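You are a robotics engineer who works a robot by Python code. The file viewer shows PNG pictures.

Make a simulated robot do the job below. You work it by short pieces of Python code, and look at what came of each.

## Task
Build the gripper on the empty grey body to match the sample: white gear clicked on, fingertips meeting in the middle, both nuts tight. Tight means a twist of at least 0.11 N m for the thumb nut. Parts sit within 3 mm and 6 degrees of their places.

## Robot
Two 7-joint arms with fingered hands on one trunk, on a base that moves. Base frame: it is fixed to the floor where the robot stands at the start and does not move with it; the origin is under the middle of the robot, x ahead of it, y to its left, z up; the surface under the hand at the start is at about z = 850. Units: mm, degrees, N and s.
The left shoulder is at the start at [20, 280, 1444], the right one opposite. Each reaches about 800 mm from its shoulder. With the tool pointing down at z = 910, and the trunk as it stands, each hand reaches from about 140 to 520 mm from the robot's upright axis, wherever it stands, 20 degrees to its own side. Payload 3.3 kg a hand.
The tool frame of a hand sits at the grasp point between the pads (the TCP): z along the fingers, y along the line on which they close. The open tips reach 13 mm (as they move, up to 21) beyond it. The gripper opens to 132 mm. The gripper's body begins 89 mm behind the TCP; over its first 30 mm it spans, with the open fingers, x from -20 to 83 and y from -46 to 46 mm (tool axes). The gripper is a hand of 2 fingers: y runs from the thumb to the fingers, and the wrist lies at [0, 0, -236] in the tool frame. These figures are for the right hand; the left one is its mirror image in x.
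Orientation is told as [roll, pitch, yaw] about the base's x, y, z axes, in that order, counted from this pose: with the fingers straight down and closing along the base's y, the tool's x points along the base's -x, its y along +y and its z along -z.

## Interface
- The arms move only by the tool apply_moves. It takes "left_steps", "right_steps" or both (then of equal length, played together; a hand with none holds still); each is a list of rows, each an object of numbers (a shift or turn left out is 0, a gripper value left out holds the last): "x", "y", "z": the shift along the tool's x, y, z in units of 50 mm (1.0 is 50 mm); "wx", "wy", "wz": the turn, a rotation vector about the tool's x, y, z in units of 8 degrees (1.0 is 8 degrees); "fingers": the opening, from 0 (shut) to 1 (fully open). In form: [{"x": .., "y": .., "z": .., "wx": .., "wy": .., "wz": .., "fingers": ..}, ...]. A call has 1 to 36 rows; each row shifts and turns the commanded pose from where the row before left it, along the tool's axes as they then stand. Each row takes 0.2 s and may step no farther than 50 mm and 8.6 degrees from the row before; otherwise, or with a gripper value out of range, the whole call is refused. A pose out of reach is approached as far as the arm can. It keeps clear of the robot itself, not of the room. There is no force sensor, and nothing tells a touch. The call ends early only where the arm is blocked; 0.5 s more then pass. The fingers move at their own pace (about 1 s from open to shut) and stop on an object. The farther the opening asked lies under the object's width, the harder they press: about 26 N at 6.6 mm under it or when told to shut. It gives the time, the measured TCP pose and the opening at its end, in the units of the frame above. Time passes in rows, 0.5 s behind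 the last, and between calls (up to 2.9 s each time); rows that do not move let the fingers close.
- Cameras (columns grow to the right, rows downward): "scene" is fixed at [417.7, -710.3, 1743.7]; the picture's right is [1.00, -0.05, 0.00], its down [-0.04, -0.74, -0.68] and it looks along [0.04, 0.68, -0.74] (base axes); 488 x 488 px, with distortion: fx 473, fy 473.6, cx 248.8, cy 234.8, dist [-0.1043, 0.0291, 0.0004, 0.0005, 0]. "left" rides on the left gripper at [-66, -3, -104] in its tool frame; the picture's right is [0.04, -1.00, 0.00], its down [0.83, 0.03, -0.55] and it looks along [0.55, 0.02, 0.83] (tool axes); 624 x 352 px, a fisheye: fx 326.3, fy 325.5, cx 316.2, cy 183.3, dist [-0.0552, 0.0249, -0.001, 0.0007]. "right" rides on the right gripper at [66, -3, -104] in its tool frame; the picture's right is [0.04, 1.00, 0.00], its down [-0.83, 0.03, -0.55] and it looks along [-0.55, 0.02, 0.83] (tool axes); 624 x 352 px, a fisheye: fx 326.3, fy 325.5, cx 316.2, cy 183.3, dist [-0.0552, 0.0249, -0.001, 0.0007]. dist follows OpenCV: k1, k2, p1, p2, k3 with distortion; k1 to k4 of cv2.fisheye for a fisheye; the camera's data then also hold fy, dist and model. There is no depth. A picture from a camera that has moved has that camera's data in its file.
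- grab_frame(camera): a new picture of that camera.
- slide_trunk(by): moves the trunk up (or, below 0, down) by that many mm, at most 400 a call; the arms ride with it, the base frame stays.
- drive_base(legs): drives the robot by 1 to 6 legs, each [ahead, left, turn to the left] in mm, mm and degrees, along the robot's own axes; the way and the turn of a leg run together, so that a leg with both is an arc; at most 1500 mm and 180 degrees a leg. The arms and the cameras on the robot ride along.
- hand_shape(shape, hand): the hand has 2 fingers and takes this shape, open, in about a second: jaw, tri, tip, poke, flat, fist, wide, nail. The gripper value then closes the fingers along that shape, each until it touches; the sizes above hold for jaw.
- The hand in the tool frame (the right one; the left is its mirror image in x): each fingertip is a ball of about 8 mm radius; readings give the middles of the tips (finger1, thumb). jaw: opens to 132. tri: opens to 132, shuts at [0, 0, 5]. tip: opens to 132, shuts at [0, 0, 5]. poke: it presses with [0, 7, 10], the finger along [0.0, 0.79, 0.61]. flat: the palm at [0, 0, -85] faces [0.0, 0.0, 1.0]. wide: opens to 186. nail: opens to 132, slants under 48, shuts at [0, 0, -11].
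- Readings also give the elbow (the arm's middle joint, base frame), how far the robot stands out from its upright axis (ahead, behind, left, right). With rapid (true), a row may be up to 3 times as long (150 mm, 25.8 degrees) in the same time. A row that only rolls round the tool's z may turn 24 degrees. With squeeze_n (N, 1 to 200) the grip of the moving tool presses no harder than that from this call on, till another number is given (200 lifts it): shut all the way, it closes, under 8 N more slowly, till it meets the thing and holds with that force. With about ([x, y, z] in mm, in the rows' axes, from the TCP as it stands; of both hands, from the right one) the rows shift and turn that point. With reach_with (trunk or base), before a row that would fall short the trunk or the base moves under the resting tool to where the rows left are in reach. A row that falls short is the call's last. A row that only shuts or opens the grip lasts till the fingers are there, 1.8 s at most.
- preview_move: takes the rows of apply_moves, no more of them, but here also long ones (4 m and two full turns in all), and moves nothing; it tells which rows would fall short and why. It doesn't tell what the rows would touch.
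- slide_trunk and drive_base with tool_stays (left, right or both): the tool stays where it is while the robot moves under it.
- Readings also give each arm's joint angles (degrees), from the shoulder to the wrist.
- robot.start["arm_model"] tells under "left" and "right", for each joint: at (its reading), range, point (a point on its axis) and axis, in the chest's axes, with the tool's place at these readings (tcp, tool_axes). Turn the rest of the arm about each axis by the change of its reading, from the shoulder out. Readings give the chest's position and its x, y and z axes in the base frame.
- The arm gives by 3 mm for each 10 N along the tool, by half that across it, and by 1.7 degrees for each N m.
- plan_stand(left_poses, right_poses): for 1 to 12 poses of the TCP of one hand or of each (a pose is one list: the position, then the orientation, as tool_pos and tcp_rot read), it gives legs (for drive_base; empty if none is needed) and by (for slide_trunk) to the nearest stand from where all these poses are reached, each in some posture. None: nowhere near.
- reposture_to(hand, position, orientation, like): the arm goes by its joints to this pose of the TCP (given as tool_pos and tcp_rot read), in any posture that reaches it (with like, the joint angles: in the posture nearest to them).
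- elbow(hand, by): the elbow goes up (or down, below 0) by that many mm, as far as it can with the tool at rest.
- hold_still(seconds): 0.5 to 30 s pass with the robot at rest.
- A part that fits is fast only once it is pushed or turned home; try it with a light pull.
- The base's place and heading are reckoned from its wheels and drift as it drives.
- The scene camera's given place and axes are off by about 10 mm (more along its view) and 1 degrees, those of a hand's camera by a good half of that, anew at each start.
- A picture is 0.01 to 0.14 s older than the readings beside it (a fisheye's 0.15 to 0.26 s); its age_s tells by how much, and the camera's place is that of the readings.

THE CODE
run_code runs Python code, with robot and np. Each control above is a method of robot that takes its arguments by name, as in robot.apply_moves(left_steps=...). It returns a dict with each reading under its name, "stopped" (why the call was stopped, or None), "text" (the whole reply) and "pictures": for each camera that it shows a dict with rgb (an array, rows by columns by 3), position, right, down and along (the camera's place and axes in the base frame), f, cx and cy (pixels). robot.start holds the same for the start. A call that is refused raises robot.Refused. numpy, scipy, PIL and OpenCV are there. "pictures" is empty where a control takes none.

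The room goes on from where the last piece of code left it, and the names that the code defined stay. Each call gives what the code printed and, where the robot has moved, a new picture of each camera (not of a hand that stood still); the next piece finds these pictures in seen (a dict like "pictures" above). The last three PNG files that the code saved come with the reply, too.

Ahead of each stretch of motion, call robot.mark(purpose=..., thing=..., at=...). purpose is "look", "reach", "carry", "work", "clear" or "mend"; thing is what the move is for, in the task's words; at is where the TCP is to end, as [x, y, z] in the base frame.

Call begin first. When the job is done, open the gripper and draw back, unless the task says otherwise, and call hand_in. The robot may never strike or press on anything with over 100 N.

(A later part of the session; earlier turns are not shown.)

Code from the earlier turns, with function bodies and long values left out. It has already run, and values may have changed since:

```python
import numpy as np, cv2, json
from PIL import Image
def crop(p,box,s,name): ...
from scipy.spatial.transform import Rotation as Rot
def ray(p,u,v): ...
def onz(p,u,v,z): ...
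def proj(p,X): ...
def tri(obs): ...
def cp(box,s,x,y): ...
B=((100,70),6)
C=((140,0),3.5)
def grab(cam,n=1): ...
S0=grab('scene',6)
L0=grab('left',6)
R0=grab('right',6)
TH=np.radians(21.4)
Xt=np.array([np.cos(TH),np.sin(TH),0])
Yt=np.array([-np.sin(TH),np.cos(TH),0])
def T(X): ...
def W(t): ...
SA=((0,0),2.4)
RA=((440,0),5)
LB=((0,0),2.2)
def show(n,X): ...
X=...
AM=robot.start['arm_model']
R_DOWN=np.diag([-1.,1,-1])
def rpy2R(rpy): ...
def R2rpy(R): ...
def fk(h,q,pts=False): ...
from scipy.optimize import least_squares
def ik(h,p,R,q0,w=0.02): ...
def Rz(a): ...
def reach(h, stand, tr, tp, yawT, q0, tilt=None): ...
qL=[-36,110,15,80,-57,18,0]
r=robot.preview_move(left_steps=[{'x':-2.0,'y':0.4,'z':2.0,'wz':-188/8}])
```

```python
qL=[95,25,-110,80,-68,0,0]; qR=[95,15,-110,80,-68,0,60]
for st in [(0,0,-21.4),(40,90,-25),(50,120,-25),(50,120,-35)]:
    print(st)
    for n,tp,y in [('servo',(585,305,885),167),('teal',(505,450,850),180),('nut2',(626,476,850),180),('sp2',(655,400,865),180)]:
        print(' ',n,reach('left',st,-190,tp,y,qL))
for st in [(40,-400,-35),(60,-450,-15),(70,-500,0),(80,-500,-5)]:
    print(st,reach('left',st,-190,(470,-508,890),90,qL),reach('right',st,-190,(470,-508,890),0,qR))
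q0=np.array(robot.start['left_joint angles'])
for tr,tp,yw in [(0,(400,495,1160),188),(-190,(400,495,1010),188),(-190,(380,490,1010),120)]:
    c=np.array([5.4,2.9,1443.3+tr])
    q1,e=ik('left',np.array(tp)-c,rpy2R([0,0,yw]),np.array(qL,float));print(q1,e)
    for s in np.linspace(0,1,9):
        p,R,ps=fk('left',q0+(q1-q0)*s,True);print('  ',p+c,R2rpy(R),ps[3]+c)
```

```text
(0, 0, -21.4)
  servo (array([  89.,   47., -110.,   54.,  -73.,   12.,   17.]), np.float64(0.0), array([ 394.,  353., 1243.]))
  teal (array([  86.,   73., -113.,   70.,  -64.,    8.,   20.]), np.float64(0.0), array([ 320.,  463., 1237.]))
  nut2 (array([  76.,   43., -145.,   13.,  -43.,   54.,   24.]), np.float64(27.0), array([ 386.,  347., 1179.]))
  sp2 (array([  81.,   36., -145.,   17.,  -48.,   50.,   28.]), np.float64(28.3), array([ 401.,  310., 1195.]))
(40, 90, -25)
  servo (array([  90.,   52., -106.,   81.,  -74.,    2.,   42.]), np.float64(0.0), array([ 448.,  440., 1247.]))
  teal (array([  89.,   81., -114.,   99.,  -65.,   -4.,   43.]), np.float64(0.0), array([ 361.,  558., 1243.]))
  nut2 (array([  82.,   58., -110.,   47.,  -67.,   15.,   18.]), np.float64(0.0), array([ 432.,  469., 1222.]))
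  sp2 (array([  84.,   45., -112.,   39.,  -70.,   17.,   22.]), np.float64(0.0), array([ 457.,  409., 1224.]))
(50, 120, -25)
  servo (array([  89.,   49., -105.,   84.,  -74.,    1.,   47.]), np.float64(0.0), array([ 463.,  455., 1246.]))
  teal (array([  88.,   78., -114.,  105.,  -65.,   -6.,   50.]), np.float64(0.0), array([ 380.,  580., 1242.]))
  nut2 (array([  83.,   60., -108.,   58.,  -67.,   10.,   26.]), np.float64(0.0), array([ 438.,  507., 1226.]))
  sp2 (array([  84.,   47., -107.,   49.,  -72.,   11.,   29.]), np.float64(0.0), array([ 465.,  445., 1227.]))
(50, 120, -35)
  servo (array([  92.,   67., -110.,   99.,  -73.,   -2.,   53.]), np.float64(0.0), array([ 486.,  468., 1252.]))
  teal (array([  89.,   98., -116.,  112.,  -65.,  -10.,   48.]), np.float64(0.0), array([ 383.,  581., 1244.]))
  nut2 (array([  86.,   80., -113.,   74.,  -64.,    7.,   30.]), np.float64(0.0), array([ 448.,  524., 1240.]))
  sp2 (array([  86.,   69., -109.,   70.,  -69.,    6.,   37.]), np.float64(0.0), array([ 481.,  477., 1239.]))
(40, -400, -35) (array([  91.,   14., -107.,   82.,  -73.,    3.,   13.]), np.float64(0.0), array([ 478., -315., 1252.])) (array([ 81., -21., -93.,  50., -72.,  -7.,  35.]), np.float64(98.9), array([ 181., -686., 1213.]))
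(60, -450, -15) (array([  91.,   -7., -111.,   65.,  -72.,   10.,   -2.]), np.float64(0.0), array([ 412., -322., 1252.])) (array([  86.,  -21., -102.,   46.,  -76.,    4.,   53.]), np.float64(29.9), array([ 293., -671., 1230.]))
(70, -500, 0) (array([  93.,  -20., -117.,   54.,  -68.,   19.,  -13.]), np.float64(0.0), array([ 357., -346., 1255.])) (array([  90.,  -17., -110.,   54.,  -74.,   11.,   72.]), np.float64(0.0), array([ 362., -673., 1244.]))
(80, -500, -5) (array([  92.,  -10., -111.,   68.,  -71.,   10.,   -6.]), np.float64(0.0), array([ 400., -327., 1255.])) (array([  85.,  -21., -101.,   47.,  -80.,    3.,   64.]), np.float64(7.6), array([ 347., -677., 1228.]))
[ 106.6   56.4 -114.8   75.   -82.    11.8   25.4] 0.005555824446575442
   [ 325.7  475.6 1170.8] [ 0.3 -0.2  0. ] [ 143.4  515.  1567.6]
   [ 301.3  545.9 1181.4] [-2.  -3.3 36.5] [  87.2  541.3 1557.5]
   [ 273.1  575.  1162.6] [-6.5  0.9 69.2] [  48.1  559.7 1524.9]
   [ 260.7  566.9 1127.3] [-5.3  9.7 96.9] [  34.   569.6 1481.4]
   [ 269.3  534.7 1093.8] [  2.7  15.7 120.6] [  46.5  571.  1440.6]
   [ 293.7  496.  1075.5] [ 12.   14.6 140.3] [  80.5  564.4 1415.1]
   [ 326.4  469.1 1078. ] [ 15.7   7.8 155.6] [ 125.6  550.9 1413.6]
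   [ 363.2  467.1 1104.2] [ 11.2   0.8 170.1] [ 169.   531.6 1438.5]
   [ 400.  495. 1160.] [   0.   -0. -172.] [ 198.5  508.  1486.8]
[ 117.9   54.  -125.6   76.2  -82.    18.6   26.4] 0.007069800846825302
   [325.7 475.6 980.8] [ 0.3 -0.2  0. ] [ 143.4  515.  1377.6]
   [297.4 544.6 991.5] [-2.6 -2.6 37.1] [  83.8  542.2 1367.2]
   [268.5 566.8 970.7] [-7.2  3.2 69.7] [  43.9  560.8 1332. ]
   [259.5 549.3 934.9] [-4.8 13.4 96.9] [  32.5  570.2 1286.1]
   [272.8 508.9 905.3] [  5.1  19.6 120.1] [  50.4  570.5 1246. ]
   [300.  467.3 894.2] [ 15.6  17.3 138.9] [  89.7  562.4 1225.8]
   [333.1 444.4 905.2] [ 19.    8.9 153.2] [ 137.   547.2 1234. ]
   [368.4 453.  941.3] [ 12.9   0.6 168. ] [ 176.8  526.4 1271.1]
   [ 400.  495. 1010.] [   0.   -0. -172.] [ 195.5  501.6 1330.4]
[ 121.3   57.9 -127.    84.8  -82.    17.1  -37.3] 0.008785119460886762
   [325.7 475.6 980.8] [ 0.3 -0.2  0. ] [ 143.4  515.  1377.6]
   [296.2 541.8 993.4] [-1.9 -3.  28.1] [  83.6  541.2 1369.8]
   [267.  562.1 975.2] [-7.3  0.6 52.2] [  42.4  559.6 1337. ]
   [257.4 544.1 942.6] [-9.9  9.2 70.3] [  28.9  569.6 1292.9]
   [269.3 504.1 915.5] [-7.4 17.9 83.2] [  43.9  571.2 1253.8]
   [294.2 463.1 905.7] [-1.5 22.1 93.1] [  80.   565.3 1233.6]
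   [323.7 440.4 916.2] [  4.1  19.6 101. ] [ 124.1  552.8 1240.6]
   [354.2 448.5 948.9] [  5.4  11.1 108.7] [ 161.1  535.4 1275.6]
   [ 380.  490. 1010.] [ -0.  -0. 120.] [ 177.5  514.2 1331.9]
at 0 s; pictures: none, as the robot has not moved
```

```python
LOG=[]   # pictures with readings
def rd(r): return {k:v for k,v in r.items() if k not in('pictures','text')}
ST=rd(robot.start)
def upd(r):
    global ST
    ST=rd(r); return r
def brief(r,hs=('left','right')):
    print('t',r.get('t'),'stopped',r['stopped'],'base',r.get('robot x, y, heading'),'chest',r.get('chest position'))
    for h in hs: print(h,r[h+'_tool_pos'],r[h+'_tcp_rot'],'w',r[h+'_grip_width'],'tips',r[h+'_fingertips'],'q',r[h+'_joint angles'],'el',r[h+'_elbow'])
IM={}
def snap(name,cam,n=4):
    q=grab(cam,n); q['st']=dict(ST); q['cam']=cam; IM[name]=q; return q
for nm,q,c in(('S0',S0,'scene'),('L0',L0,'left'),('R0',R0,'right')): q['st']=dict(ST);q['cam']=c;IM[nm]=q
robot.mark(purpose='reach',thing='servo',at=[440,503,885])
try:
    r=upd(robot.reposture_to(hand='left',position=[385,490,1150],orientation=[0,0,-172],like=[104,56,-114,78,-82,10,25]))
    print(r['text'])
    L1=snap('L1','left'); crop(L1,(0,0,624,352),2.2,'a.png')
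except robot.Refused as e: print('refused',e)
```

```text
t: 4.4
left_tool_pos: [388.3, 491.7, 1147.8]
left_tcp_rot: [-0.1, -0.1, -172.0]
left_grip_width: 131.8
left_shape: jaw
left_fingertips: [[-0.6, 73.4, 5.2], [-0.1, -75.3, 4.6]]
left_joint angles: [110.2, 59.3, -120.3, 83.8, -78.3, 11.3, 30.9]
left_elbow: [182.6, 518.8, 1492.8]
right_tool_pos: [346.8, 20.6, 1213.3]
right_tcp_rot: [0.0, 0.1, -0.1]
right_grip_width: 132.1
right_shape: jaw
right_fingertips: [[-0.3, 74.3, 4.9], [-0.9, -74.3, 5.1]]
right_joint angles: [108.1, -14.8, -96.6, 74.6, -83.7, 19.7, 89.5]
right_elbow: [281.2, -177.1, 1527.8]
trunk travel left (down, up): [-725.0, 36.0]
robot x, y, heading: [-0.5, 3.2, -0.1]
stands out: [433.0, 280.0, 590.0, 340.0]
chest position: [5.1, 3.5, 1444.2]
chest axes: [[1.0, 0.0, -0.0039], [0.0, 1.0, -0.0025], [0.0039, 0.0025, 1.0]]
at 4 s; pictures: scene, left, a.png
```

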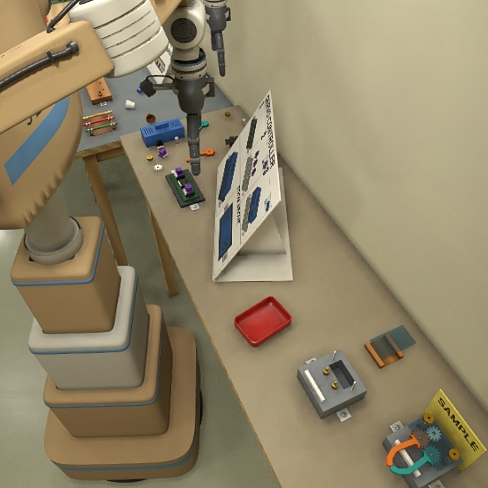

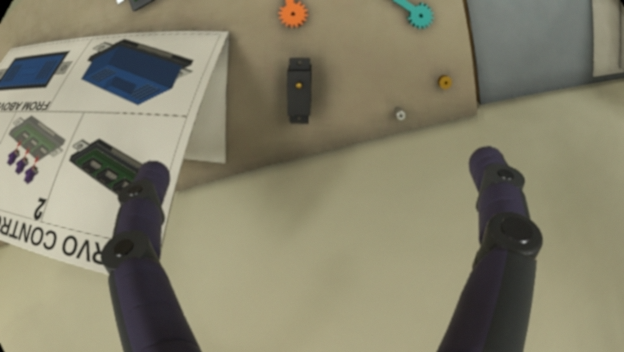

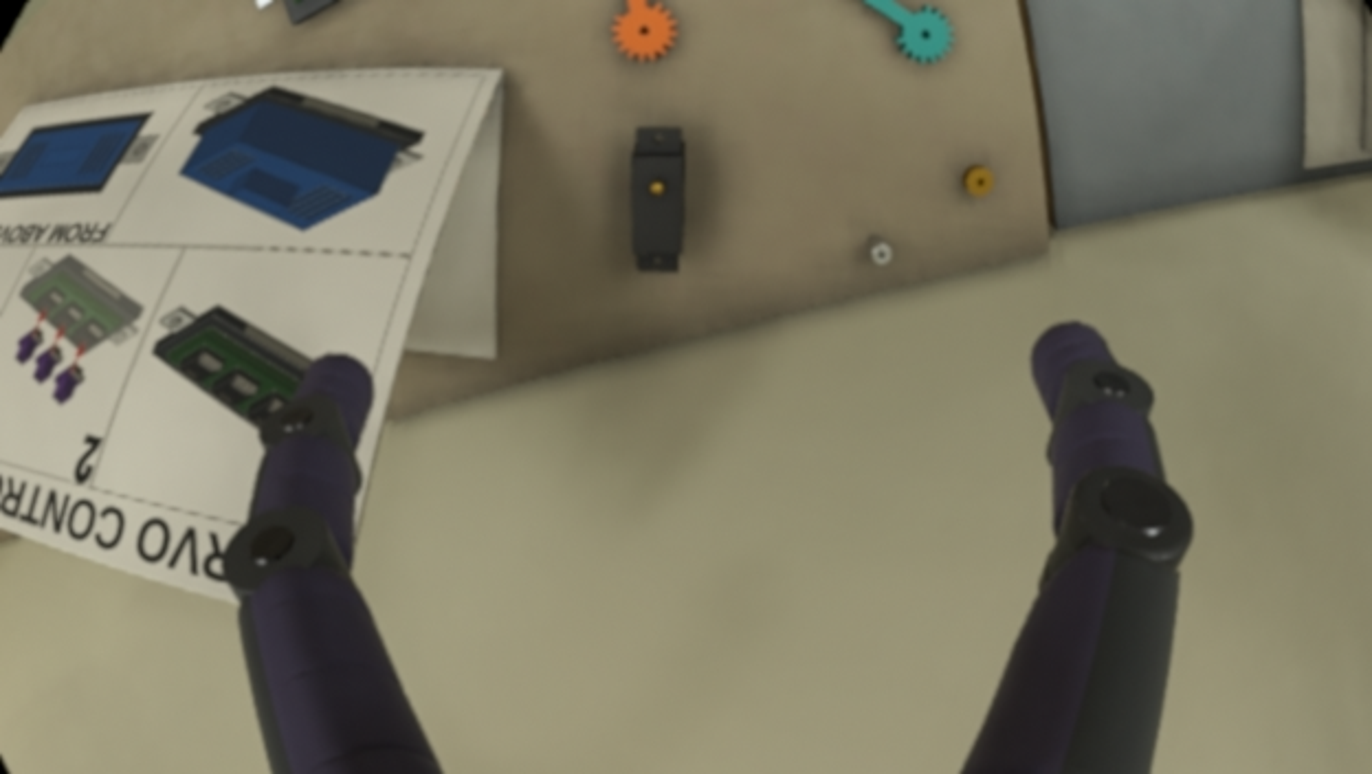

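```python
print(L1['position'],L1['along'])
LB=((0,0),2.2)
for n,a,z in [('poster c',(502,68),850),('poster back',(496,358),850),('wall',(400,418),850),('wall',(1048,255),850),('sp2',(881,253),870),('nut2',(980,182),858),('orange',(644,30),856),('teal',(926,34),856),('shaft',(657,187),900),('tab',(636,128),880),('tab',(680,128),880),('tab',(637,269),880),('tab',(678,269),880)]:
    show(n,onz(L1,*cp(*LB,*a),z))
for n,a,b in [('orange',(644,30),(664,120)),('teal',(926,34),(254,208)),('nut2',(980,182),(105,31))]:
    X,r=tri([(L1,*cp(*LB,*a)),(L0,*cp(*C,*b))]);show(n,X);print(r)
X,r=tri([(L1,*cp(*LB,657,187)),(R0,*cp(*RA,665,655))]);show('shaft',X);print(r)
X,r=tri([(L1,*cp(*LB,881,253)),(R0,*cp(*RA,786,738))]);show('sp2',X);print(r)
X,r=tri([(L1,*cp(*LB,502,68)),(R0,531,85),(L0,*cp(*LB,863,33))]);show('poster c',X);print(r)
crop(L1,(260,40,340,140),10,'a.png')
crop(R0,(540,100,600,165),14,'b.png')
```

```text
[ 321.2  487.  1251.7] [ 0.5  0.1 -0.8]
poster c [371.3 382.2 850. ] T [485.2 220.3 850. ]
poster back [563.1 377.3 850. ] T [661.9 145.8 850. ]
wall [620.2 299.4 850. ] T [686.7  52.5 850. ]
wall [446.7 730.6 850. ] T [682.5 517.3 850. ]
sp2 [457.3 608.5 870. ] T [647.8 399.7 870. ]
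nut2 [406.2 664.9 858. ] T [620.8 470.9 858. ]
orange [345.8 461.2 856. ] T [490.2 303.3 856. ]
teal [324.9 614.8 856. ] T [526.9 453.9 856. ]
shaft [424.1 477.2 900. ] T [569.  289.6 900. ]
tab [397.9 463.  880. ] T [539.4 285.9 880. ]
tab [395.9 485.8 880. ] T [545.9 307.9 880. ]
tab [479.3 469.3 880. ] T [617.5 262.  880. ]
tab [477.2 492.2 880. ] T [623.9 284.1 880. ]
orange [345.6 462.4 861.5] T [490.5 304.4 861.5]
[array([0.7, 0.2]), array([0.7, 0.1])]
teal [325.  614.5 861.1] T [526.8 453.6 861.1]
[array([1. , 0.3]), array([ 1. , -0.1])]
nut2 [404.9 663.6 864.9] T [619.1 470.1 864.9]
[array([1.1, 0.4]), array([ 1.2, -0.2])]
shaft [421.1 477.5 906.9] T [566.2 290.9 906.9]
[array([ 0.1, -0.9]), array([-0.1,  0.6])]
sp2 [453.4 604.8 881.5] T [642.8 397.7 881.5]
[array([-0. ,  0.2]), array([ 0.1, -0.1])]
poster c [369.7 384.7 859.4] T [484.6 223.3 859.4]
[array([ 0. , -0.3]), array([-0.5,  1.3]), array([-0.4,  1.5])]
at 4 s; pictures: a.png, b.png
```

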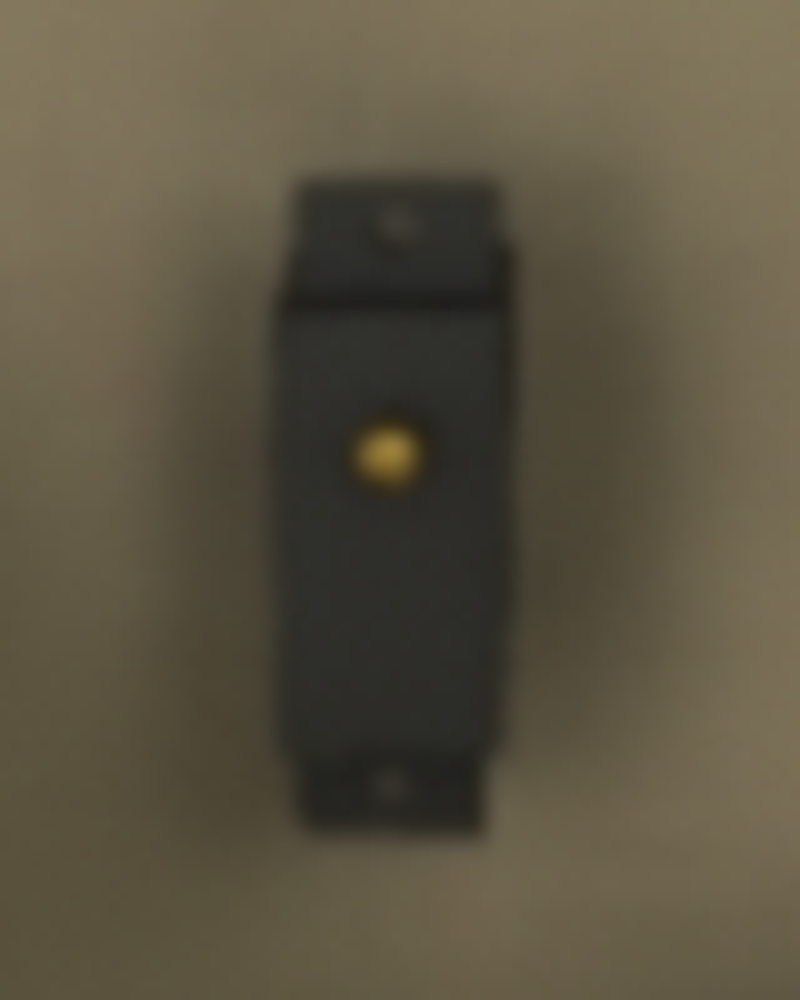

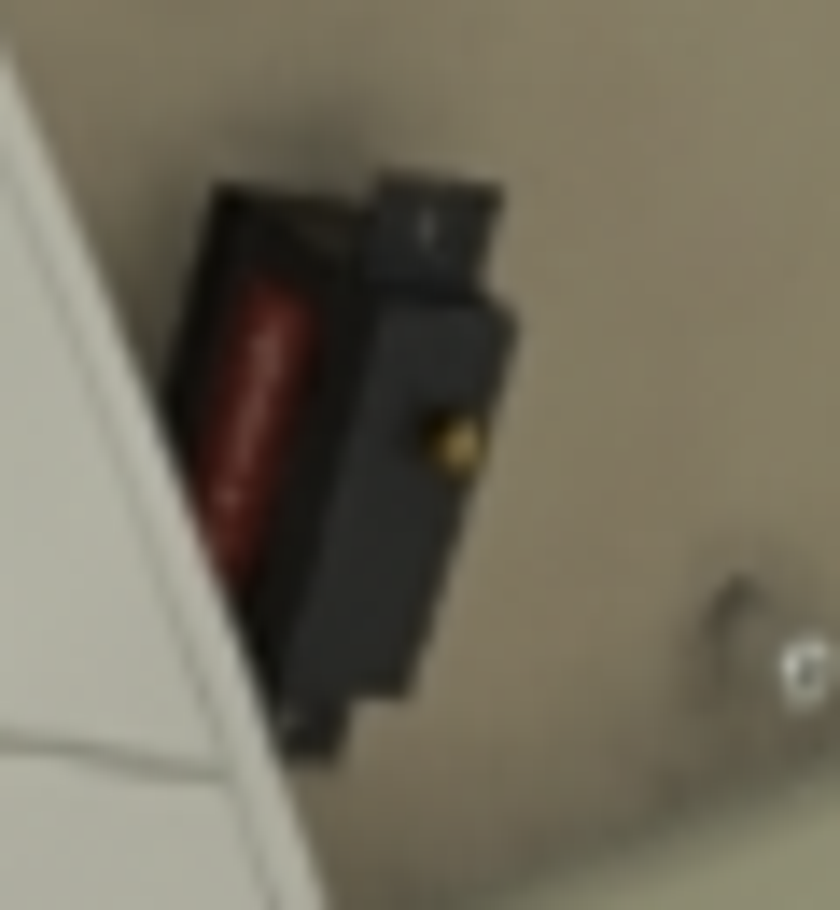

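```python
r=upd(robot.slide_trunk(by=-180)); brief(r)
L2=snap('L2','left'); R2=snap('R2','right'); crop(L2,(0,0,624,352),2.2,'a.png'); crop(L2,(240,10,380,190),6,'b.png')
```

```text
t 7.3 stopped None base [-0.5, 3.2, -0.1] chest [5.9, 2.6, 1263.1]
left [385.9, 491.2, 970.0] [-0.1, 0.0, -172.1] w 131.8 tips [[-0.6, 73.4, 5.2], [-0.1, -75.3, 4.6]] q [104.9, 61.1, -109.1, 83.1, -84.2, 7.4, 29.2] el [186.8, 523.1, 1294.8]
right [348.2, 20.8, 1032.4] [0.0, 0.1, -0.1] w 132.1 tips [[-0.3, 74.3, 4.9], [-0.9, -74.3, 5.1]] q [109.0, -14.8, -96.3, 74.8, -84.0, 19.9, 89.7] el [285.6, -181.6, 1346.9]
at 7 s; pictures: scene, right, left, a.png, b.png
```

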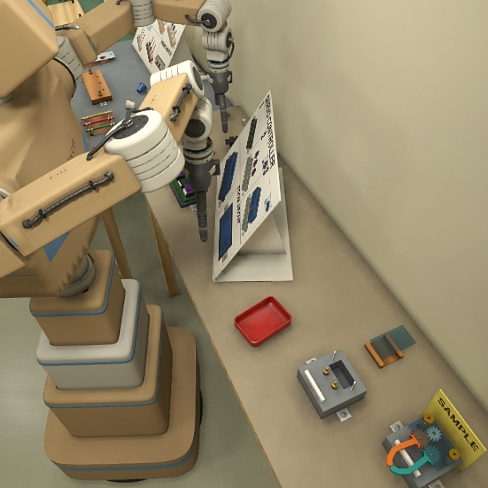

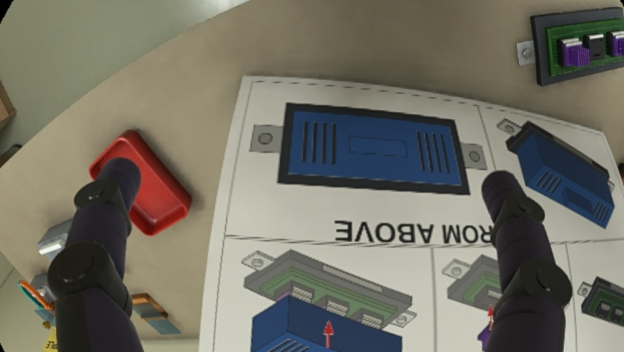

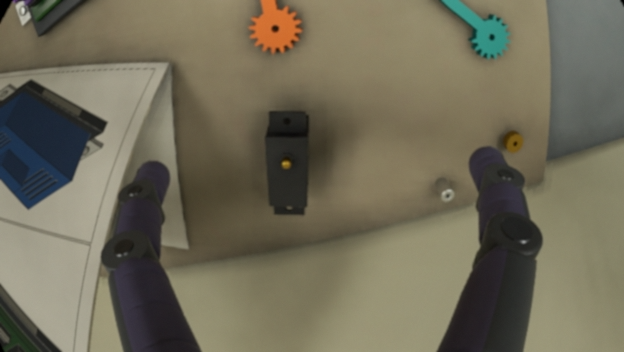

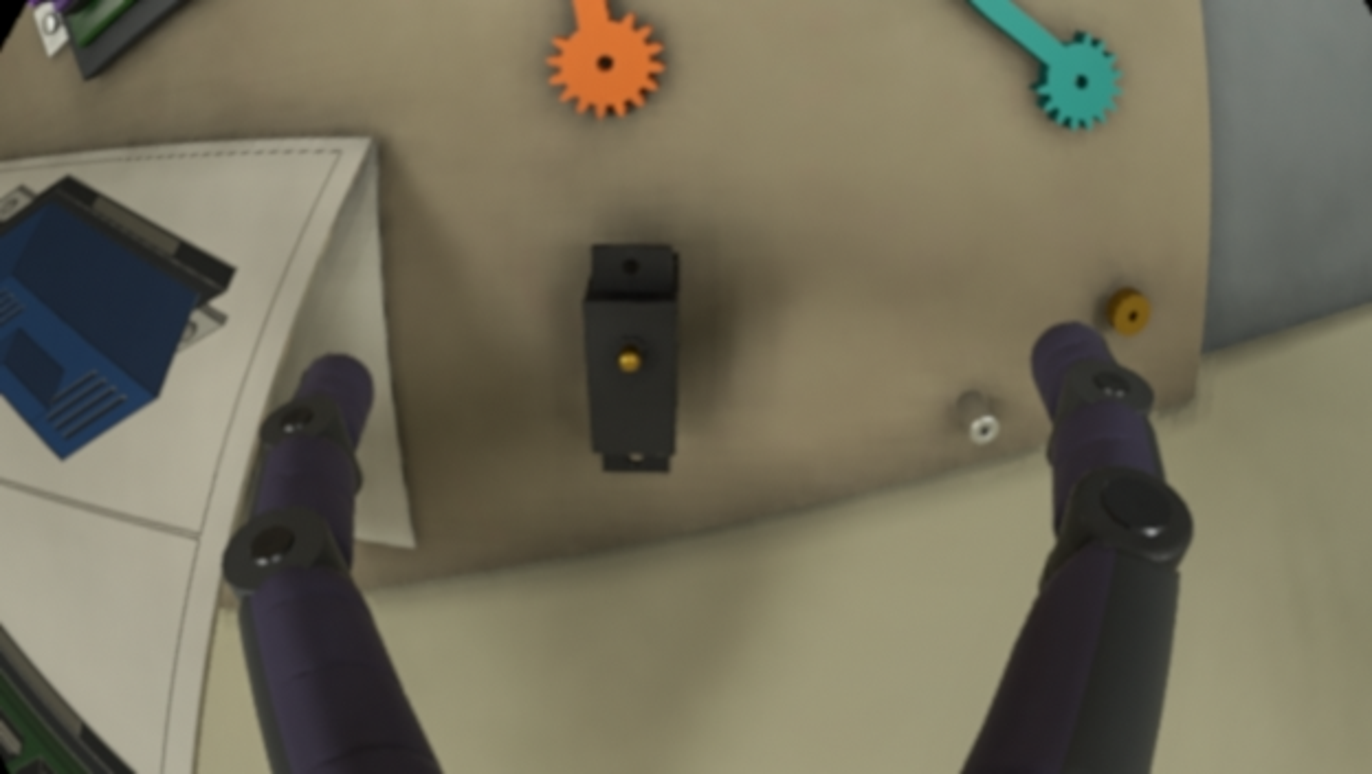

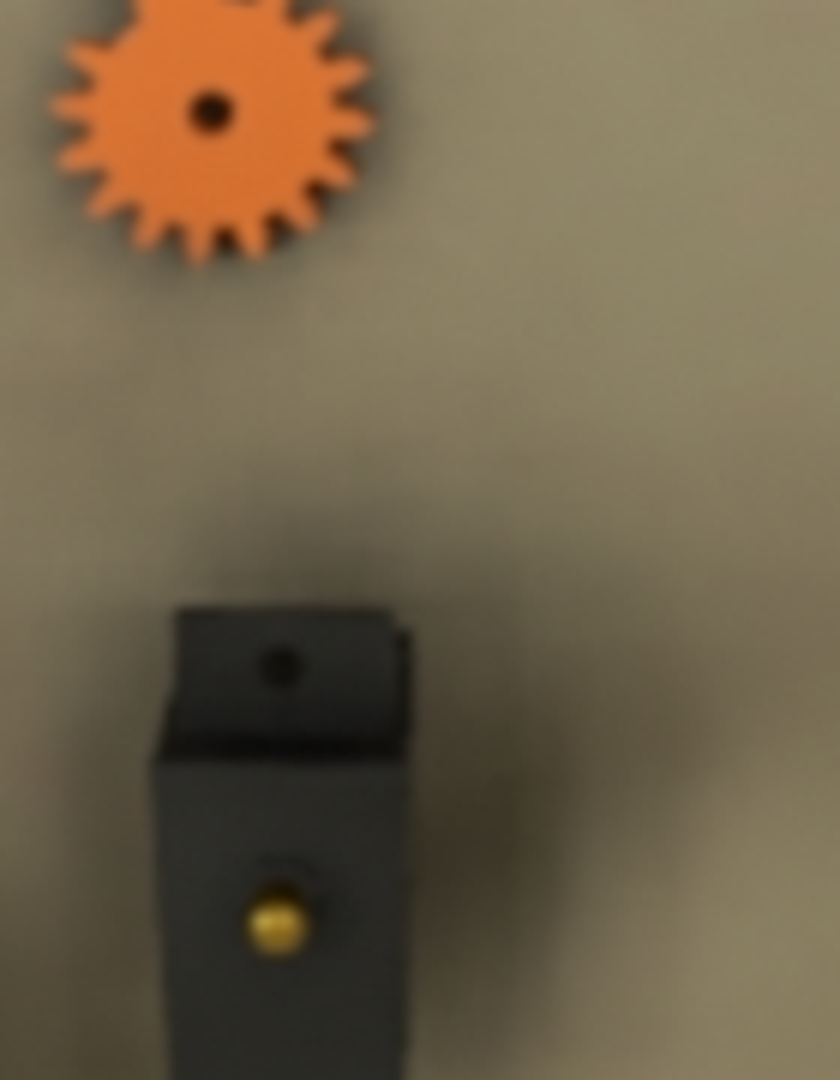

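```python
np.set_printoptions(precision=2,suppress=True)
def toolpose(st,h): return np.array(st[h+'_tool_pos']),rpy2R(st[h+'_tcp_rot'])
def camR(p): 
    M=np.stack([p['right'],p['down'],p['along']],1); U,_,Vt=np.linalg.svd(M); return U@Vt
for k,q in IM.items():
    if q['cam']=='scene': continue
    p,R=toolpose(q['st'],q['cam']); print(k,R.T@(q['position']-p),Rot.from_matrix(R.T@camR(q)).as_rotvec(degrees=True),q['position'])
from scipy import ndimage as ndi
def spot(q,u,v,rad,mode='dark',ch=None):
    im=q['rgb']
    g=im.mean(2) if ch is None else im@np.array(ch,float)
    if mode=='dark': g=-g
    for it in range(6):
        Y,X=np.mgrid[int(v-rad-2):int(v+rad+3),int(u-rad-2):int(u+rad+3)]
        X=np.clip(X,0,g.shape[1]-1);Y=np.clip(Y,0,g.shape[0]-1)
        d=np.hypot(X-u,Y-v); w=g[Y,X]; m=d<=rad
        lo=np.percentile(w[(d>rad-1)&(d<rad+1)],70); hi=w[m].max()
        ww=np.clip(w-(lo+0.3*(hi-lo)),0,None)*m
        u,v=(ww*X).sum()/ww.sum(),(ww*Y).sum()/ww.sum()
    return (u,v)
OBS=[]
def ob(im,pt,uv): OBS.append((im,pt,np.array(uv,float)))
ob('L0','orange',spot(L0,*cp(*C,664,120),4,ch=[1,0,0]));ob('L0','teal',spot(L0,*cp(*C,254,208),4,ch=[0,1,0]));ob('L0','nut2',spot(L0,*cp(*C,105,31),3,ch=[1,0,0]))
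ob('L1','orange',spot(L1,*cp(*LB,644,30),4,ch=[1,0,0]));ob('L1','teal',spot(L1,*cp(*LB,926,34),4,ch=[0,1,0]));ob('L1','nut2',spot(L1,*cp(*LB,980,182),3,ch=[1,0,0]))
ob('L2','orange',spot(L2,*cp(*LB,605,63),7,ch=[1,0,0]));ob('L2','teal',spot(L2,*cp(*LB,1081,82),6,ch=[0,1,0]));ob('L2','nut2',spot(L2,*cp(*LB,1133,316),4,ch=[1,0,0]))
ob('L1','shaft',spot(L1,*cp(*LB,657,187),5,'b',[1,0,-1]));ob('L2','shaft',spot(L2,*cp(*LB,629,361),8,'b',[1,0,0]))
ob('L1','sp2',spot(L1,*cp(*LB,881,253),2.5));ob('L2','sp2',spot(L2,*cp(*LB,984,429),3))
ob('R0','orange',spot(R0,*cp(*RA,632,403),3,ch=[1,0,0]));ob('R0','shaft',cp((540,100),14,460,442));ob('R0','sp2',cp((540,100),14,805,672))
ob('R0','teal',spot(R0,*cp(*RA,876,433),2.5,ch=[0,1,0]))
for o in OBS: print(o)
for pt in ['orange','teal','nut2','shaft','sp2']:
    X,r=tri([(IM[i],*uv) for i,p,uv in OBS if p==pt]);print(pt,X,r)
def tips_world(q):
    p,R=toolpose(q['st'],q['cam']); return [p+R@np.array(t) for t in q['st'][q['cam']+'_fingertips']]
def overlay(q,pts,box,s,name,circ=None,lines=None):
    im=np.array(crop(q,box,s,name))
    def f(uv): return (int(round(((uv[0]-box[0]+.5)*s-.5)*16)),int(round(((uv[1]-box[1]+.5)*s-.5)*16)))
    if len(pts):
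        for uv in proj(q,pts): cv2.circle(im,f(uv),32,(255,0,255),-1,cv2.LINE_AA,4)
    for L in (lines or []):
        uv=proj(q,L)
        for a,b in zip(uv[:-1],uv[1:]): cv2.line(im,f(a),f(b),(0,255,0),1,cv2.LINE_AA,4)
    Image.fromarray(im).save(name)
def ballrim(q,c,r):
    d=c-q['position'];D=np.linalg.norm(d);d=d/D;a=np.cross(d,[1,0.3,0.2]);a/=np.linalg.norm(a);b=np.cross(d,a)
    t=np.linspace(0,2*np.pi,49)[:,None]; return c-d*r*r/D+r*np.sqrt(1-r*r/D/D)*(a*np.cos(t)+b*np.sin(t))
overlay(L2,tips_world(L2),(100,120,560,260),3,'a.png',lines=[ballrim(L2,c,8) for c in tips_world(L2)])
overlay(R2,tips_world(R2),(70,130,560,260),3,'b.png',lines=[ballrim(R2,c,8) for c in tips_world(R2)])
```

```text
L0 [ -67.62   -1.82 -104.22] [-26.62  25.58 -84.9 ] [ 396.6  476.9 1270.1]
R0 [  66.4    -2.04 -103.3 ] [-26.47 -25.67  84.72] [ 280.6   18.5 1316.7]
L1 [ -67.28   -4.87 -103.77] [-26.83  25.6  -85.  ] [ 321.2  487.  1251.7]
L2 [ -64.43   -3.67 -103.29] [-26.79  25.61 -84.96] [ 321.6  485.8 1073.3]
R2 [  67.08   -1.12 -105.18] [-26.72 -25.81  84.76] [ 281.3   19.8 1137.7]
('L0', 'orange', array([329.34,  33.93]))
('L0', 'teal', array([212.2 ,  59.11]))
('L0', 'nut2', array([169.32,   8.51]))
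('L1', 'orange', array([292.52,  13.49]))
('L1', 'teal', array([420.54,  15.29]))
('L1', 'nut2', array([445.6 ,  82.42]))
('L2', 'orange', array([274.85,  28.18]))
('L2', 'teal', array([491.47,  36.77]))
('L2', 'nut2', array([514.83, 143.37]))
('L1', 'shaft', array([298.36,  84.96]))
('L2', 'shaft', array([285.47, 163.78]))
('L1', 'sp2', array([400.5 , 115.34]))
('L2', 'sp2', array([447.29, 195.36]))
('R0', 'orange', array([565.84,  80.12]))
('R0', 'shaft', array([572.39, 131.11]))
('R0', 'sp2', array([597.04, 147.54]))
('R0', 'teal', array([614.66,  86.42]))
orange [344.36 462.59 864.53] [array([0.7, 1.3]), array([ 0.7, -0.8]), array([ 0.9, -1.5]), array([-0.6,  1.9])]
teal [324.08 611.49 867.42] [array([1.8, 1.2]), array([ 0.5, -0.6]), array([ 5.4, -0.5]), array([-1.5,  1.7])]
nut2 [406.38 667.1  856.82] [array([ 1.5, -1.1]), array([0.7, 0.2]), array([ 1.7, -0.7])]
shaft [421.36 477.39 906.15] [array([ 0.1, -1.1]), array([0.3, 1.8]), array([-0.1,  0. ])]
sp2 [453.31 604.35 880.62] [array([-0.9, -0.8]), array([2.6, 3.2]), array([-0.5, -0.7])]
at 7 s; pictures: a.png, b.png
```

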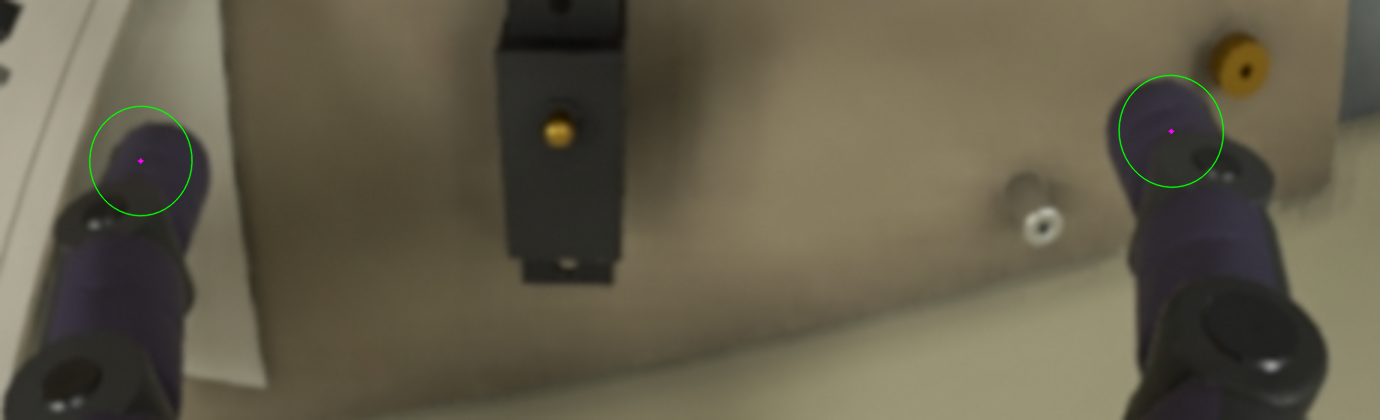

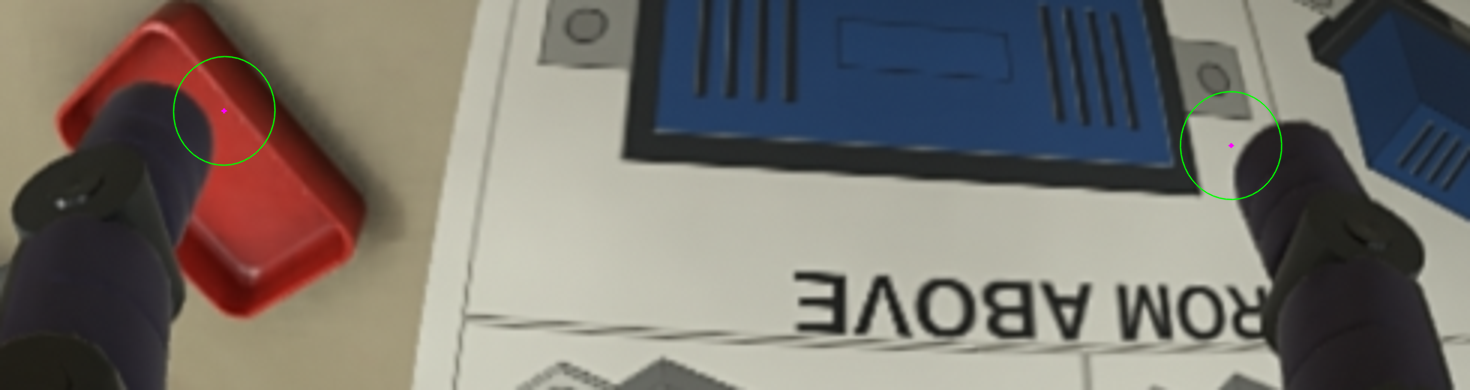

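```python
NOM={'left':(np.array([-66.,-3,-104]),Rot.from_rotvec([-26.75,25.6,-84.95],degrees=True).as_matrix()),
     'right':(np.array([66.,-3,-104]),Rot.from_rotvec([-26.7,-25.7,84.85],degrees=True).as_matrix())}
INTR={k:L0[k] for k in('f','fy','cx','cy','dist','model')}
def mkcam(pos,Rc,rgb=None):
    d=dict(INTR); d.update(position=pos,right=Rc[:,0],down=Rc[:,1],along=Rc[:,2],rgb=rgb); return d
def samp(g,uv): 
    uv=np.asarray(uv); return ndi.map_coordinates(g,[uv[...,1],uv[...,0]],order=1,mode='nearest')
def radial_edges(q,u,v,r0,r1,angs,ch):
    g=q['rgb']@np.array(ch,float); out=[]
    rs=np.arange(r0,r1,0.1)
    for a in np.radians(angs):
        uv=np.stack([u+rs*np.cos(a),v+rs*np.sin(a)],1); pr=ndi.gaussian_filter1d(samp(g,uv),6); d=np.abs(np.gradient(pr))
        out.append(uv[np.argmax(d)])
    return np.array(out)
TIPOBS=[]
def addtip(name,idx,u,v,angs,r0=10,r1=24,ch=(0,1,0)):
    e=radial_edges(IM[name],u,v,r0,r1,angs,ch); TIPOBS.append((name,idx,e)); return e
e1=addtip('L2',0,154,177,np.arange(-150,20,10)); e2=addtip('L2',1,486,163,np.arange(-190,-40,10))
e3=addtip('R0',1,121,176,np.arange(-150,-60,10)); e3b=addtip('R2',1,121,176,np.arange(-130,20,10),ch=(1,0,0)); e4=addtip('R2',0,499,188,np.arange(-190,-35,10))
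def drawpx(q,es,box,s,name):
    im=np.array(crop(q,box,s,name))
    for e in es:
        for uv in np.atleast_2d(e): cv2.circle(im,(int(((uv[0]-box[0]+.5)*s-.5)*16),int(((uv[1]-box[1]+.5)*s-.5)*16)),24,(0,255,0),-1,cv2.LINE_AA,4)
    Image.fromarray(im).save(name); return im
a=np.hstack([drawpx(L2,[e1],(115,145,195,225),5,'a.png'),drawpx(L2,[e2],(450,130,530,210),5,'a.png')])
b=np.hstack([drawpx(R2,[e3,e3b],(80,140,160,220),5,'a.png'),drawpx(R2,[e4],(460,155,540,235),5,'a.png')])
Image.fromarray(np.vstack([a,b])).save('a.png')
```

```text
at 7 s; pictures: a.png
```

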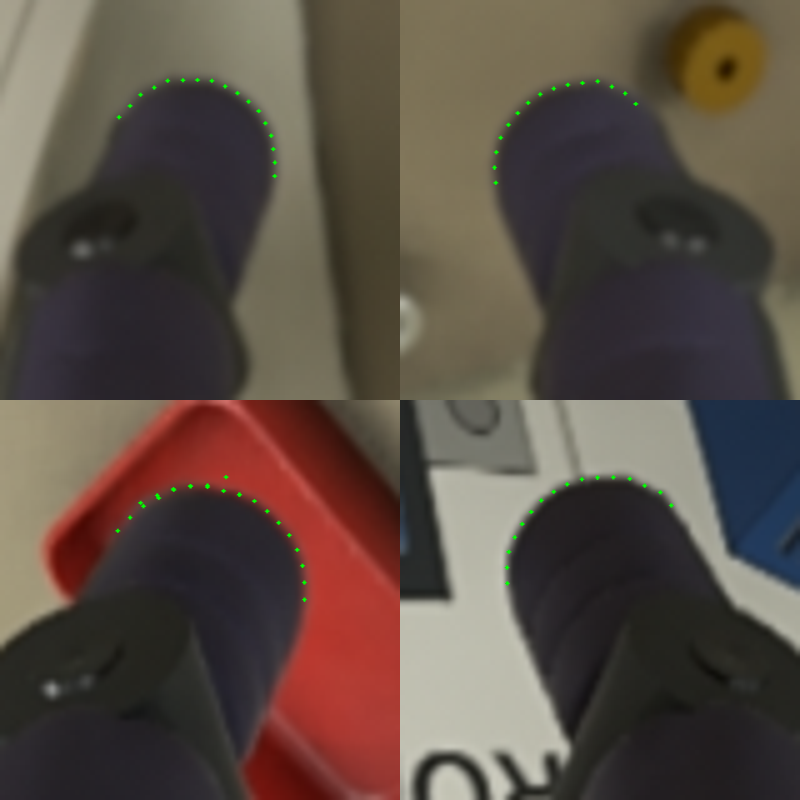

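```python
TIPOBS=[t for t in TIPOBS if t[0]!='R0']
TIPNOM={'L2':[[0,74,5],[0,-74.8,5]],'R2':[[0,74,5],[0,-74.8,5]]}
def rays_cam(uv):
    K=np.array([[INTR['f'],0,INTR['cx']],[0,INTR['fy'],INTR['cy']],[0,0,1.]])
    n=cv2.fisheye.undistortPoints(np.asarray(uv,float).reshape(-1,1,2),K,np.array(INTR['dist'],float).reshape(4,1))[:,0]
    d=np.c_[n,np.ones(len(n))]; return d/np.linalg.norm(d,axis=1)[:,None]
def rv(v): return Rot.from_rotvec(v,degrees=True).as_matrix()
MOUNT={h:np.zeros(6) for h in NOM}
def mount(h,m=None):
    m=MOUNT[h] if m is None else m
    return NOM[h][0]+m[:3],NOM[h][1]@rv(m[3:])
def pose0(q,wc=0.25):
    h=q['cam'];p,R=toolpose(q['st'],h)
    R2=camR(q)@NOM[h][1].T; Rm=R@rv(0.3*Rot.from_matrix(R.T@R2).as_rotvec(degrees=True))
    p2=q['position']-Rm@NOM[h][0]
    return p*(1-wc)+p2*wc,Rm
def epoch(q): return q.get('ep',0)
PTS={};PD={};EP={0:np.zeros(3)}
def camof(name,m=None,pd=None,ep=None):
    q=IM[name];h=q['cam'];p,R=pose0(q)
    pd=PD.get(name,np.zeros(6)) if pd is None else pd
    ep=EP.get(epoch(q),np.zeros(3)) if ep is None else ep
    b=np.r_[q['st']['robot x, y, heading'][:2],0]
    p=b+Rz(ep[2])@(p+pd[:3]-b)+np.r_[ep[:2],0];R=Rz(ep[2])@rv(pd[3:])@R
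    t,Rc=mount(h,m); c=mkcam(p+R@t,R@Rc,q['rgb']); c['tool']=(p,R); return c
EXTRA=[]
def BA(sp=0.6,sr=0.08,verbose=True,spx=0.35):
    names=sorted({o[0] for o in OBS}); pts=sorted({o[1] for o in OBS if sum(1 for k in OBS if k[1]==o[1])>1})
    eps=sorted({epoch(IM[n]) for n in names}-{0})
    for p in pts:
        if p not in PTS: PTS[p]=tri([(camof(i),*uv) for i,k,uv in OBS if k==p])[0]
    x0=np.r_[MOUNT['left'],MOUNT['right'],RB[0],np.concatenate([PD.get(n,np.zeros(6)) for n in names]),np.concatenate([PTS[p] for p in pts]),np.concatenate([EP.get(e,np.zeros(3)) for e in eps]+[np.zeros(0)])]
    by={n:[(k,uv) for i,k,uv in OBS if i==n and k in pts] for n in names}
    tr=[(IM[n]['cam'],np.array(TIPNOM.get(n,IM[n]['st'][IM[n]['cam']+'_fingertips'])[i],float),rays_cam(e)) for n,i,e in TIPOBS]
    def unp(x):
        M={'left':x[:6],'right':x[6:12]};o=13
        pd={n:x[o+6*i:o+6*i+6] for i,n in enumerate(names)};o+=6*len(names)
        X={p:x[o+3*i:o+3*i+3] for i,p in enumerate(pts)};o+=3*len(pts)
        E={e:x[o+3*i:o+3*i+3] for i,e in enumerate(eps)};E[0]=np.zeros(3)
        return M,x[12],pd,X,E
    def f(x,det=False):
        M,rb,pd,X,E=unp(x);res=[];D={}
        for n in names:
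            if by[n]:
                c=camof(n,M[IM[n]['cam']],pd[n],E[epoch(IM[n])])
                r=proj(c,[X[k] for k,_ in by[n]])-np.array([uv for _,uv in by[n]]);res.append(r.ravel()/spx);D[n]=dict(zip([k for k,_ in by[n]],np.round(r,1).tolist()))
            res.append(pd[n][:3]/sp);res.append(pd[n][3:]/sr)
        for j,(h,c,d) in enumerate(tr):
            t,Rc=mount(h,M[h]);v=Rc.T@(c-t);r=np.linalg.norm(np.cross(d,v),axis=1)-rb
            res.append(r/0.3/np.sqrt(len(r)/4));D['tip%d'%j]=np.round([r.mean(),r.std()],2)
        for h in M: res.append(M[h][:3]/7);res.append(M[h][3:]/0.6)
        for e in eps: res.append(E[e]/np.array([30,30,2]))
        res.append([(rb-8)/0.3])
        for g in EXTRA: res.append(np.atleast_1d(g(X)))
        return D if det else np.concatenate(res)
    s=least_squares(f,x0,loss='soft_l1',f_scale=2,x_scale='jac',max_nfev=30)
    M,rb,pd,X,E=unp(s.x);MOUNT.update(M);PD.update(pd);PTS.update(X);EP.update(E);RB[0]=rb
    sd=np.sqrt(np.diag(np.linalg.pinv(s.jac.T@s.jac)))
    print('cost',round(s.cost,1),'rb',round(rb,2),'L',M['left'],sd[:6],'\nR',M['right'],sd[6:12])
    if verbose:
        for k,v in f(s.x,True).items(): print(k,v,pd.get(k,''))
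        sX=unp(sd)[3]
        for p in pts: print(p,X[p],sX[p])
        print(E)
RB=[8.0]
EXTRA.append(lambda X:(X['orange'][2]-X['teal'][2])/0.1)
BA()
```

```text
cost 181.5 rb 8.28 L [-1.78  0.96 -2.41 -0.02  0.16  0.45] [0.4  0.51 0.49 0.12 0.15 0.1 ] 
R [-11.91   4.16   0.79   1.32  -0.59  -0.27] [0.81 0.69 0.71 0.31 0.17 0.16]
L0 {'orange': [-0.1, 0.2], 'teal': [0.1, 0.0], 'nut2': [0.1, -0.2]} [-0.14 -0.11 -0.11 -0.02  0.02 -0.02]
L1 {'orange': [-0.0, -0.2], 'teal': [0.0, -0.1], 'nut2': [-0.0, -0.0], 'shaft': [-0.2, 0.1], 'sp2': [0.1, 0.2]} [-0.23 -0.36  0.23 -0.02  0.02 -0.  ]
L2 {'orange': [-0.0, 0.2], 'teal': [0.1, 0.0], 'nut2': [0.1, -0.0], 'shaft': [0.1, 0.1], 'sp2': [-0.1, -0.2]} [ 0.75  0.6   0.12  0.01 -0.01  0.03]
R0 {'orange': [-0.1, 0.0], 'shaft': [-0.0, -0.6], 'sp2': [0.3, 0.1], 'teal': [-0.2, 0.2]} [-0.28 -0.09 -0.24 -0.03  0.02  0.03]
tip0 [-0.04  0.1 ] 
tip1 [0.   0.11] 
tip2 [0.77 2.75] 
tip3 [0.16 2.79] 
nut2 [405.97 665.5  860.96] [0.81 1.21 1.99]
orange [344.31 461.1  858.11] [0.5  0.48 1.54]
shaft [424.7  476.08 897.77] [0.72 0.5  1.47]
sp2 [459.87 610.21 867.8 ] [1.07 1.06 2.05]
teal [324.41 615.24 858.11] [0.59 0.83 1.54]
{0: array([0., 0., 0.])}
at 7 s; pictures: none, as the robot has not moved
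```

```python
MOUNT['right']=np.array([-7,0,13,0,0,0.])
BA()
c=camof('L2')
SB=((240,10),6)
crop(L2,(255,100,320,225),8,'a.png')
```

```text
cost 7.1 rb 8.23 L [-1.74  0.94 -2.47 -0.01  0.15  0.46] [0.39 0.51 0.44 0.12 0.15 0.1 ] 
R [-4.59  1.32 16.8   0.16  0.24  0.11] [0.45 0.46 0.47 0.23 0.15 0.1 ]
L0 {'orange': [-0.1, 0.1], 'teal': [-0.0, 0.0], 'nut2': [0.1, -0.1]} [-0.12 -0.12 -0.08 -0.02  0.01 -0.02]
L1 {'orange': [-0.1, -0.1], 'teal': [0.1, -0.1], 'nut2': [0.0, 0.0], 'shaft': [-0.2, 0.0], 'sp2': [-0.0, 0.0]} [-0.34 -0.4   0.15 -0.02  0.03 -0.01]
L2 {'orange': [-0.0, 0.2], 'teal': [-0.1, 0.0], 'nut2': [0.1, -0.0], 'shaft': [0.1, -0.0], 'sp2': [0.0, -0.0]} [ 0.54  0.53 -0.09  0.01 -0.02  0.03]
R0 {'orange': [0.1, -0.1], 'shaft': [0.0, 0.1], 'sp2': [0.0, 0.0], 'teal': [-0.1, -0.0]} [-0.05  0.02  0.02  0.    0.    0.01]
tip0 [-0.01  0.1 ] 
tip1 [0.02 0.12] 
tip2 [0.03 0.16] 
tip3 [0.02 0.09] 
nut2 [406.   665.74 860.4 ] [0.8  1.2  1.96]
orange [344.25 460.94 856.78] [0.48 0.47 1.49]
shaft [424.53 475.98 897.34] [0.69 0.49 1.42]
sp2 [459.04 609.58 868.87] [1.01 1.02 1.93]
teal [324.31 615.78 856.79] [0.57 0.82 1.49]
{0: array([0., 0., 0.])}
at 7 s; pictures: a.png
```

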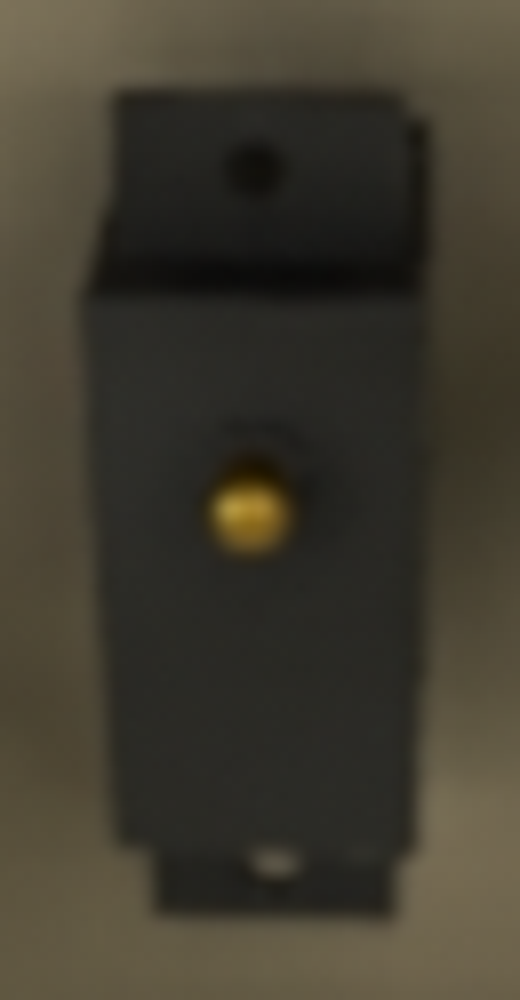

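```python
c2=camof('L2');cr=camof('R0');c1=camof('L1')
Z=((255,100),8);ZR=((540,100),14);Z1=((260,40),10)
for n,a,b in [('top n+',(425,293),(515,322)),('top f+',(415,855),(408,695)),('top n-',(85,293),(380,295)),('tab n-',(115,92),(378,175)),('tab n+',(405,92),(500,185)),('tab f+',(395,916),(335,765))]:
    print(n,tri([(c2,*cp(*Z,*a)),(cr,*cp(*ZR,*b))]))
for z in (886,888,890):
    Q=np.array([onz(c2,*cp(*Z,*a),z) for a in [(85,293),(425,293),(415,855),(118,850)]]);print(z,Q.mean(0),np.linalg.norm(Q-np.roll(Q,1,0),axis=1),np.degrees(np.arctan2(*(Q[2]+Q[3]-Q[0]-Q[1])[1::-1])))
print(onz(c2,*cp(*Z,428,120),850.5), onz(cr,*cp(*ZR,220,185),850.5))
```

```text
top n+ (array([409.09, 488.76, 888.24]), [array([0.1, 1.1]), array([-0. , -0.4])])
top f+ (array([463.36, 492.11, 889.76]), [array([-0., -0.]), array([0., 0.])])
top n- (array([410.46, 461.41, 887.8 ]), [array([-0. , -0.3]), array([0. , 0.1])])
tab n- (array([396.7 , 462.43, 879.54]), [array([0. , 0.6]), array([-0. , -0.2])])
tab n+ (array([394.17, 485.79, 880.77]), [array([0. , 0.1]), array([-0., -0.])])
tab f+ (array([478.09, 491.24, 881.44]), [array([0.1, 0.7]), array([-0.1, -0.3])])
886 [438.86 476.75 886.  ] [56.85 27.59 57.02 27.54] 3.6074362972968905
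888 [437.6  476.83 888.  ] [56.25 27.3  56.42 27.25] 3.6074362972969274
890 [436.34 476.91 890.  ] [55.65 27.01 55.82 26.96] 3.6074362972969056
[408.3  488.33 850.5 ] [411.11 462.48 850.5 ]
at 7 s; pictures: none, as the robot has not moved
```

```python
from scipy.spatial.transform import Slerp
def path_rows(p0,R0,f0,wps,v=40,w=7.5,n=None,blend=25,ease=True):
    # wps: list of (pos, R or None, fingers or None); returns rows and the poses
    Ps=[np.array(p0,float)];Rs=[R0];Fs=[f0]
    for p,R,f in wps:
        Ps.append(Ps[-1] if p is None else np.array(p,float));Rs.append(Rs[-1] if R is None else R);Fs.append(Fs[-1] if f is None else f)
    seg=[max(np.linalg.norm(Ps[i+1]-Ps[i])/v,np.degrees(Rot.from_matrix(Rs[i].T@Rs[i+1]).magnitude())/w,1e-3) for i in range(len(wps))]
    S=np.r_[0,np.cumsum(seg)];tot=S[-1]
    if n is None: n=int(np.ceil(tot+(1.5 if ease else 0)-1e-6))
    n=max(n,1)
    if ease and n>2:
        vel=np.ones(n);vel[0]=vel[-1]=0.4
        if n>5: vel[1]=vel[-2]=0.85
    else: vel=np.ones(n)
    s=np.cumsum(vel)/vel.sum()*tot
    sl=Slerp(S,Rot.from_matrix(Rs));Pa=np.array(Ps)
    def pos(t): return np.array([np.interp(t,S,Pa[:,k]) for k in range(3)])
    rows=[];p,R=Ps[0],R0;poses=[]
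    for t in s:
        t=min(t,tot);b=min(blend/v,t,tot-t)
        pn=np.mean([pos(t+x*b) for x in np.linspace(-1,1,9)],0);Rn=sl(t).as_matrix()
        d=R.T@(pn-p)/50;a=Rot.from_matrix(R.T@Rn).as_rotvec(degrees=True)/8
        row=dict(x=float(d[0]),y=float(d[1]),z=float(d[2]),wx=float(a[0]),wy=float(a[1]),wz=float(a[2]))
        if any(x[2] is not None for x in wps): row['fingers']=float(np.clip(np.interp(t,S,Fs),0,1))
        rows.append(row);p,R=pn,Rn;poses.append((p,R))
    return rows,poses
FING={'left':1.0,'right':1.0}
def cur(h): return toolpose(ST,h)
def Ry(yaw,roll=0,pitch=0): return rpy2R([roll,pitch,yaw])
def act(rows,**kw):
    r=upd(robot.apply_moves(**{h+'_steps':x for h,x in rows.items()},**kw))
    for h,x in rows.items():
        for row in x:
            if 'fingers' in row: FING[h]=row['fingers']
    brief(r,list(rows))
    for k in r:
        if 'short' in k or 'note' in k: print(k,r[k])
    return r
def plan(h,wps,**kw):
    p,R=cur(h); return path_rows(p,R,FING[h],wps,**kw)[0]
def prev(rows):
    r=robot.preview_move(**{h+'_steps':x for h,x in rows.items()}); print(r['text']); return 'fall short' not in r['text']
rows={'left':plan('left',[((437.4,476.8,912),Ry(183.6),48/132)],v=22)}
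print(len(rows['left']))
if prev(rows):
    robot.mark(purpose='reach',thing='servo',at=[437,477,890])
    r=act(rows);print(r['text'])
    L3=snap('L3','left'); overlay(camof('L3'),[PTS['shaft'],PTS['orange']],(0,0,624,352),2.2,'a.png',lines=[ballrim(camof('L3'),c,8.2) for c in tips_world(L3)])
```

```text
6
every row is in reach
left fingertips at the last pose, as now bent (base frame): [[441.0, 402.0, 907.0], [432.0, 551.0, 907.0]]
t 9.7 stopped None base [-0.5, 3.2, -0.1] chest [6.2, 2.4, 1263.1]
left [436.5, 476.1, 911.2] [0.1, -0.1, -176.2] w 47.7 tips [[0.1, 31.5, 5.0], [0.0, -33.3, 4.3]] q [98.3, 47.6, -119.5, 66.0, -70.0, 14.2, 23.4] el [239.0, 479.1, 1278.4]
t: 9.7
left_tool_pos: [436.5, 476.1, 911.2]
left_tcp_rot: [0.1, -0.1, -176.2]
left_grip_width: 47.7
left_shape: jaw
left_fingertips: [[0.1, 31.5, 5.0], [0.0, -33.3, 4.3]]
left_joint angles: [98.3, 47.6, -119.5, 66.0, -70.0, 14.2, 23.4]
left_elbow: [239.0, 479.1, 1278.4]
right_tool_pos: [347.8, 20.6, 1031.9]
right_tcp_rot: [0.0, 0.1, -0.1]
right_grip_width: 132.1
right_shape: jaw
right_fingertips: [[-0.3, 74.3, 4.9], [-0.9, -74.3, 5.1]]
right_joint angles: [109.0, -14.8, -96.2, 75.1, -84.0, 19.8, 89.9]
right_elbow: [285.6, -181.6, 1346.9]
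left joints allow a turn about the tool's z of: [200.0, -160.0]
trunk travel left (down, up): [-545.0, 216.0]
robot x, y, heading: [-0.5, 3.2, -0.1]
stands out: [482.0, 280.0, 552.0, 341.0]
chest position: [6.2, 2.4, 1263.1]
chest axes: [[0.9999, -0.0001, -0.0152], [0.0, 1.0, -0.0023], [0.0152, 0.0023, 0.9999]]
at 10 s; pictures: scene, left, a.png
```

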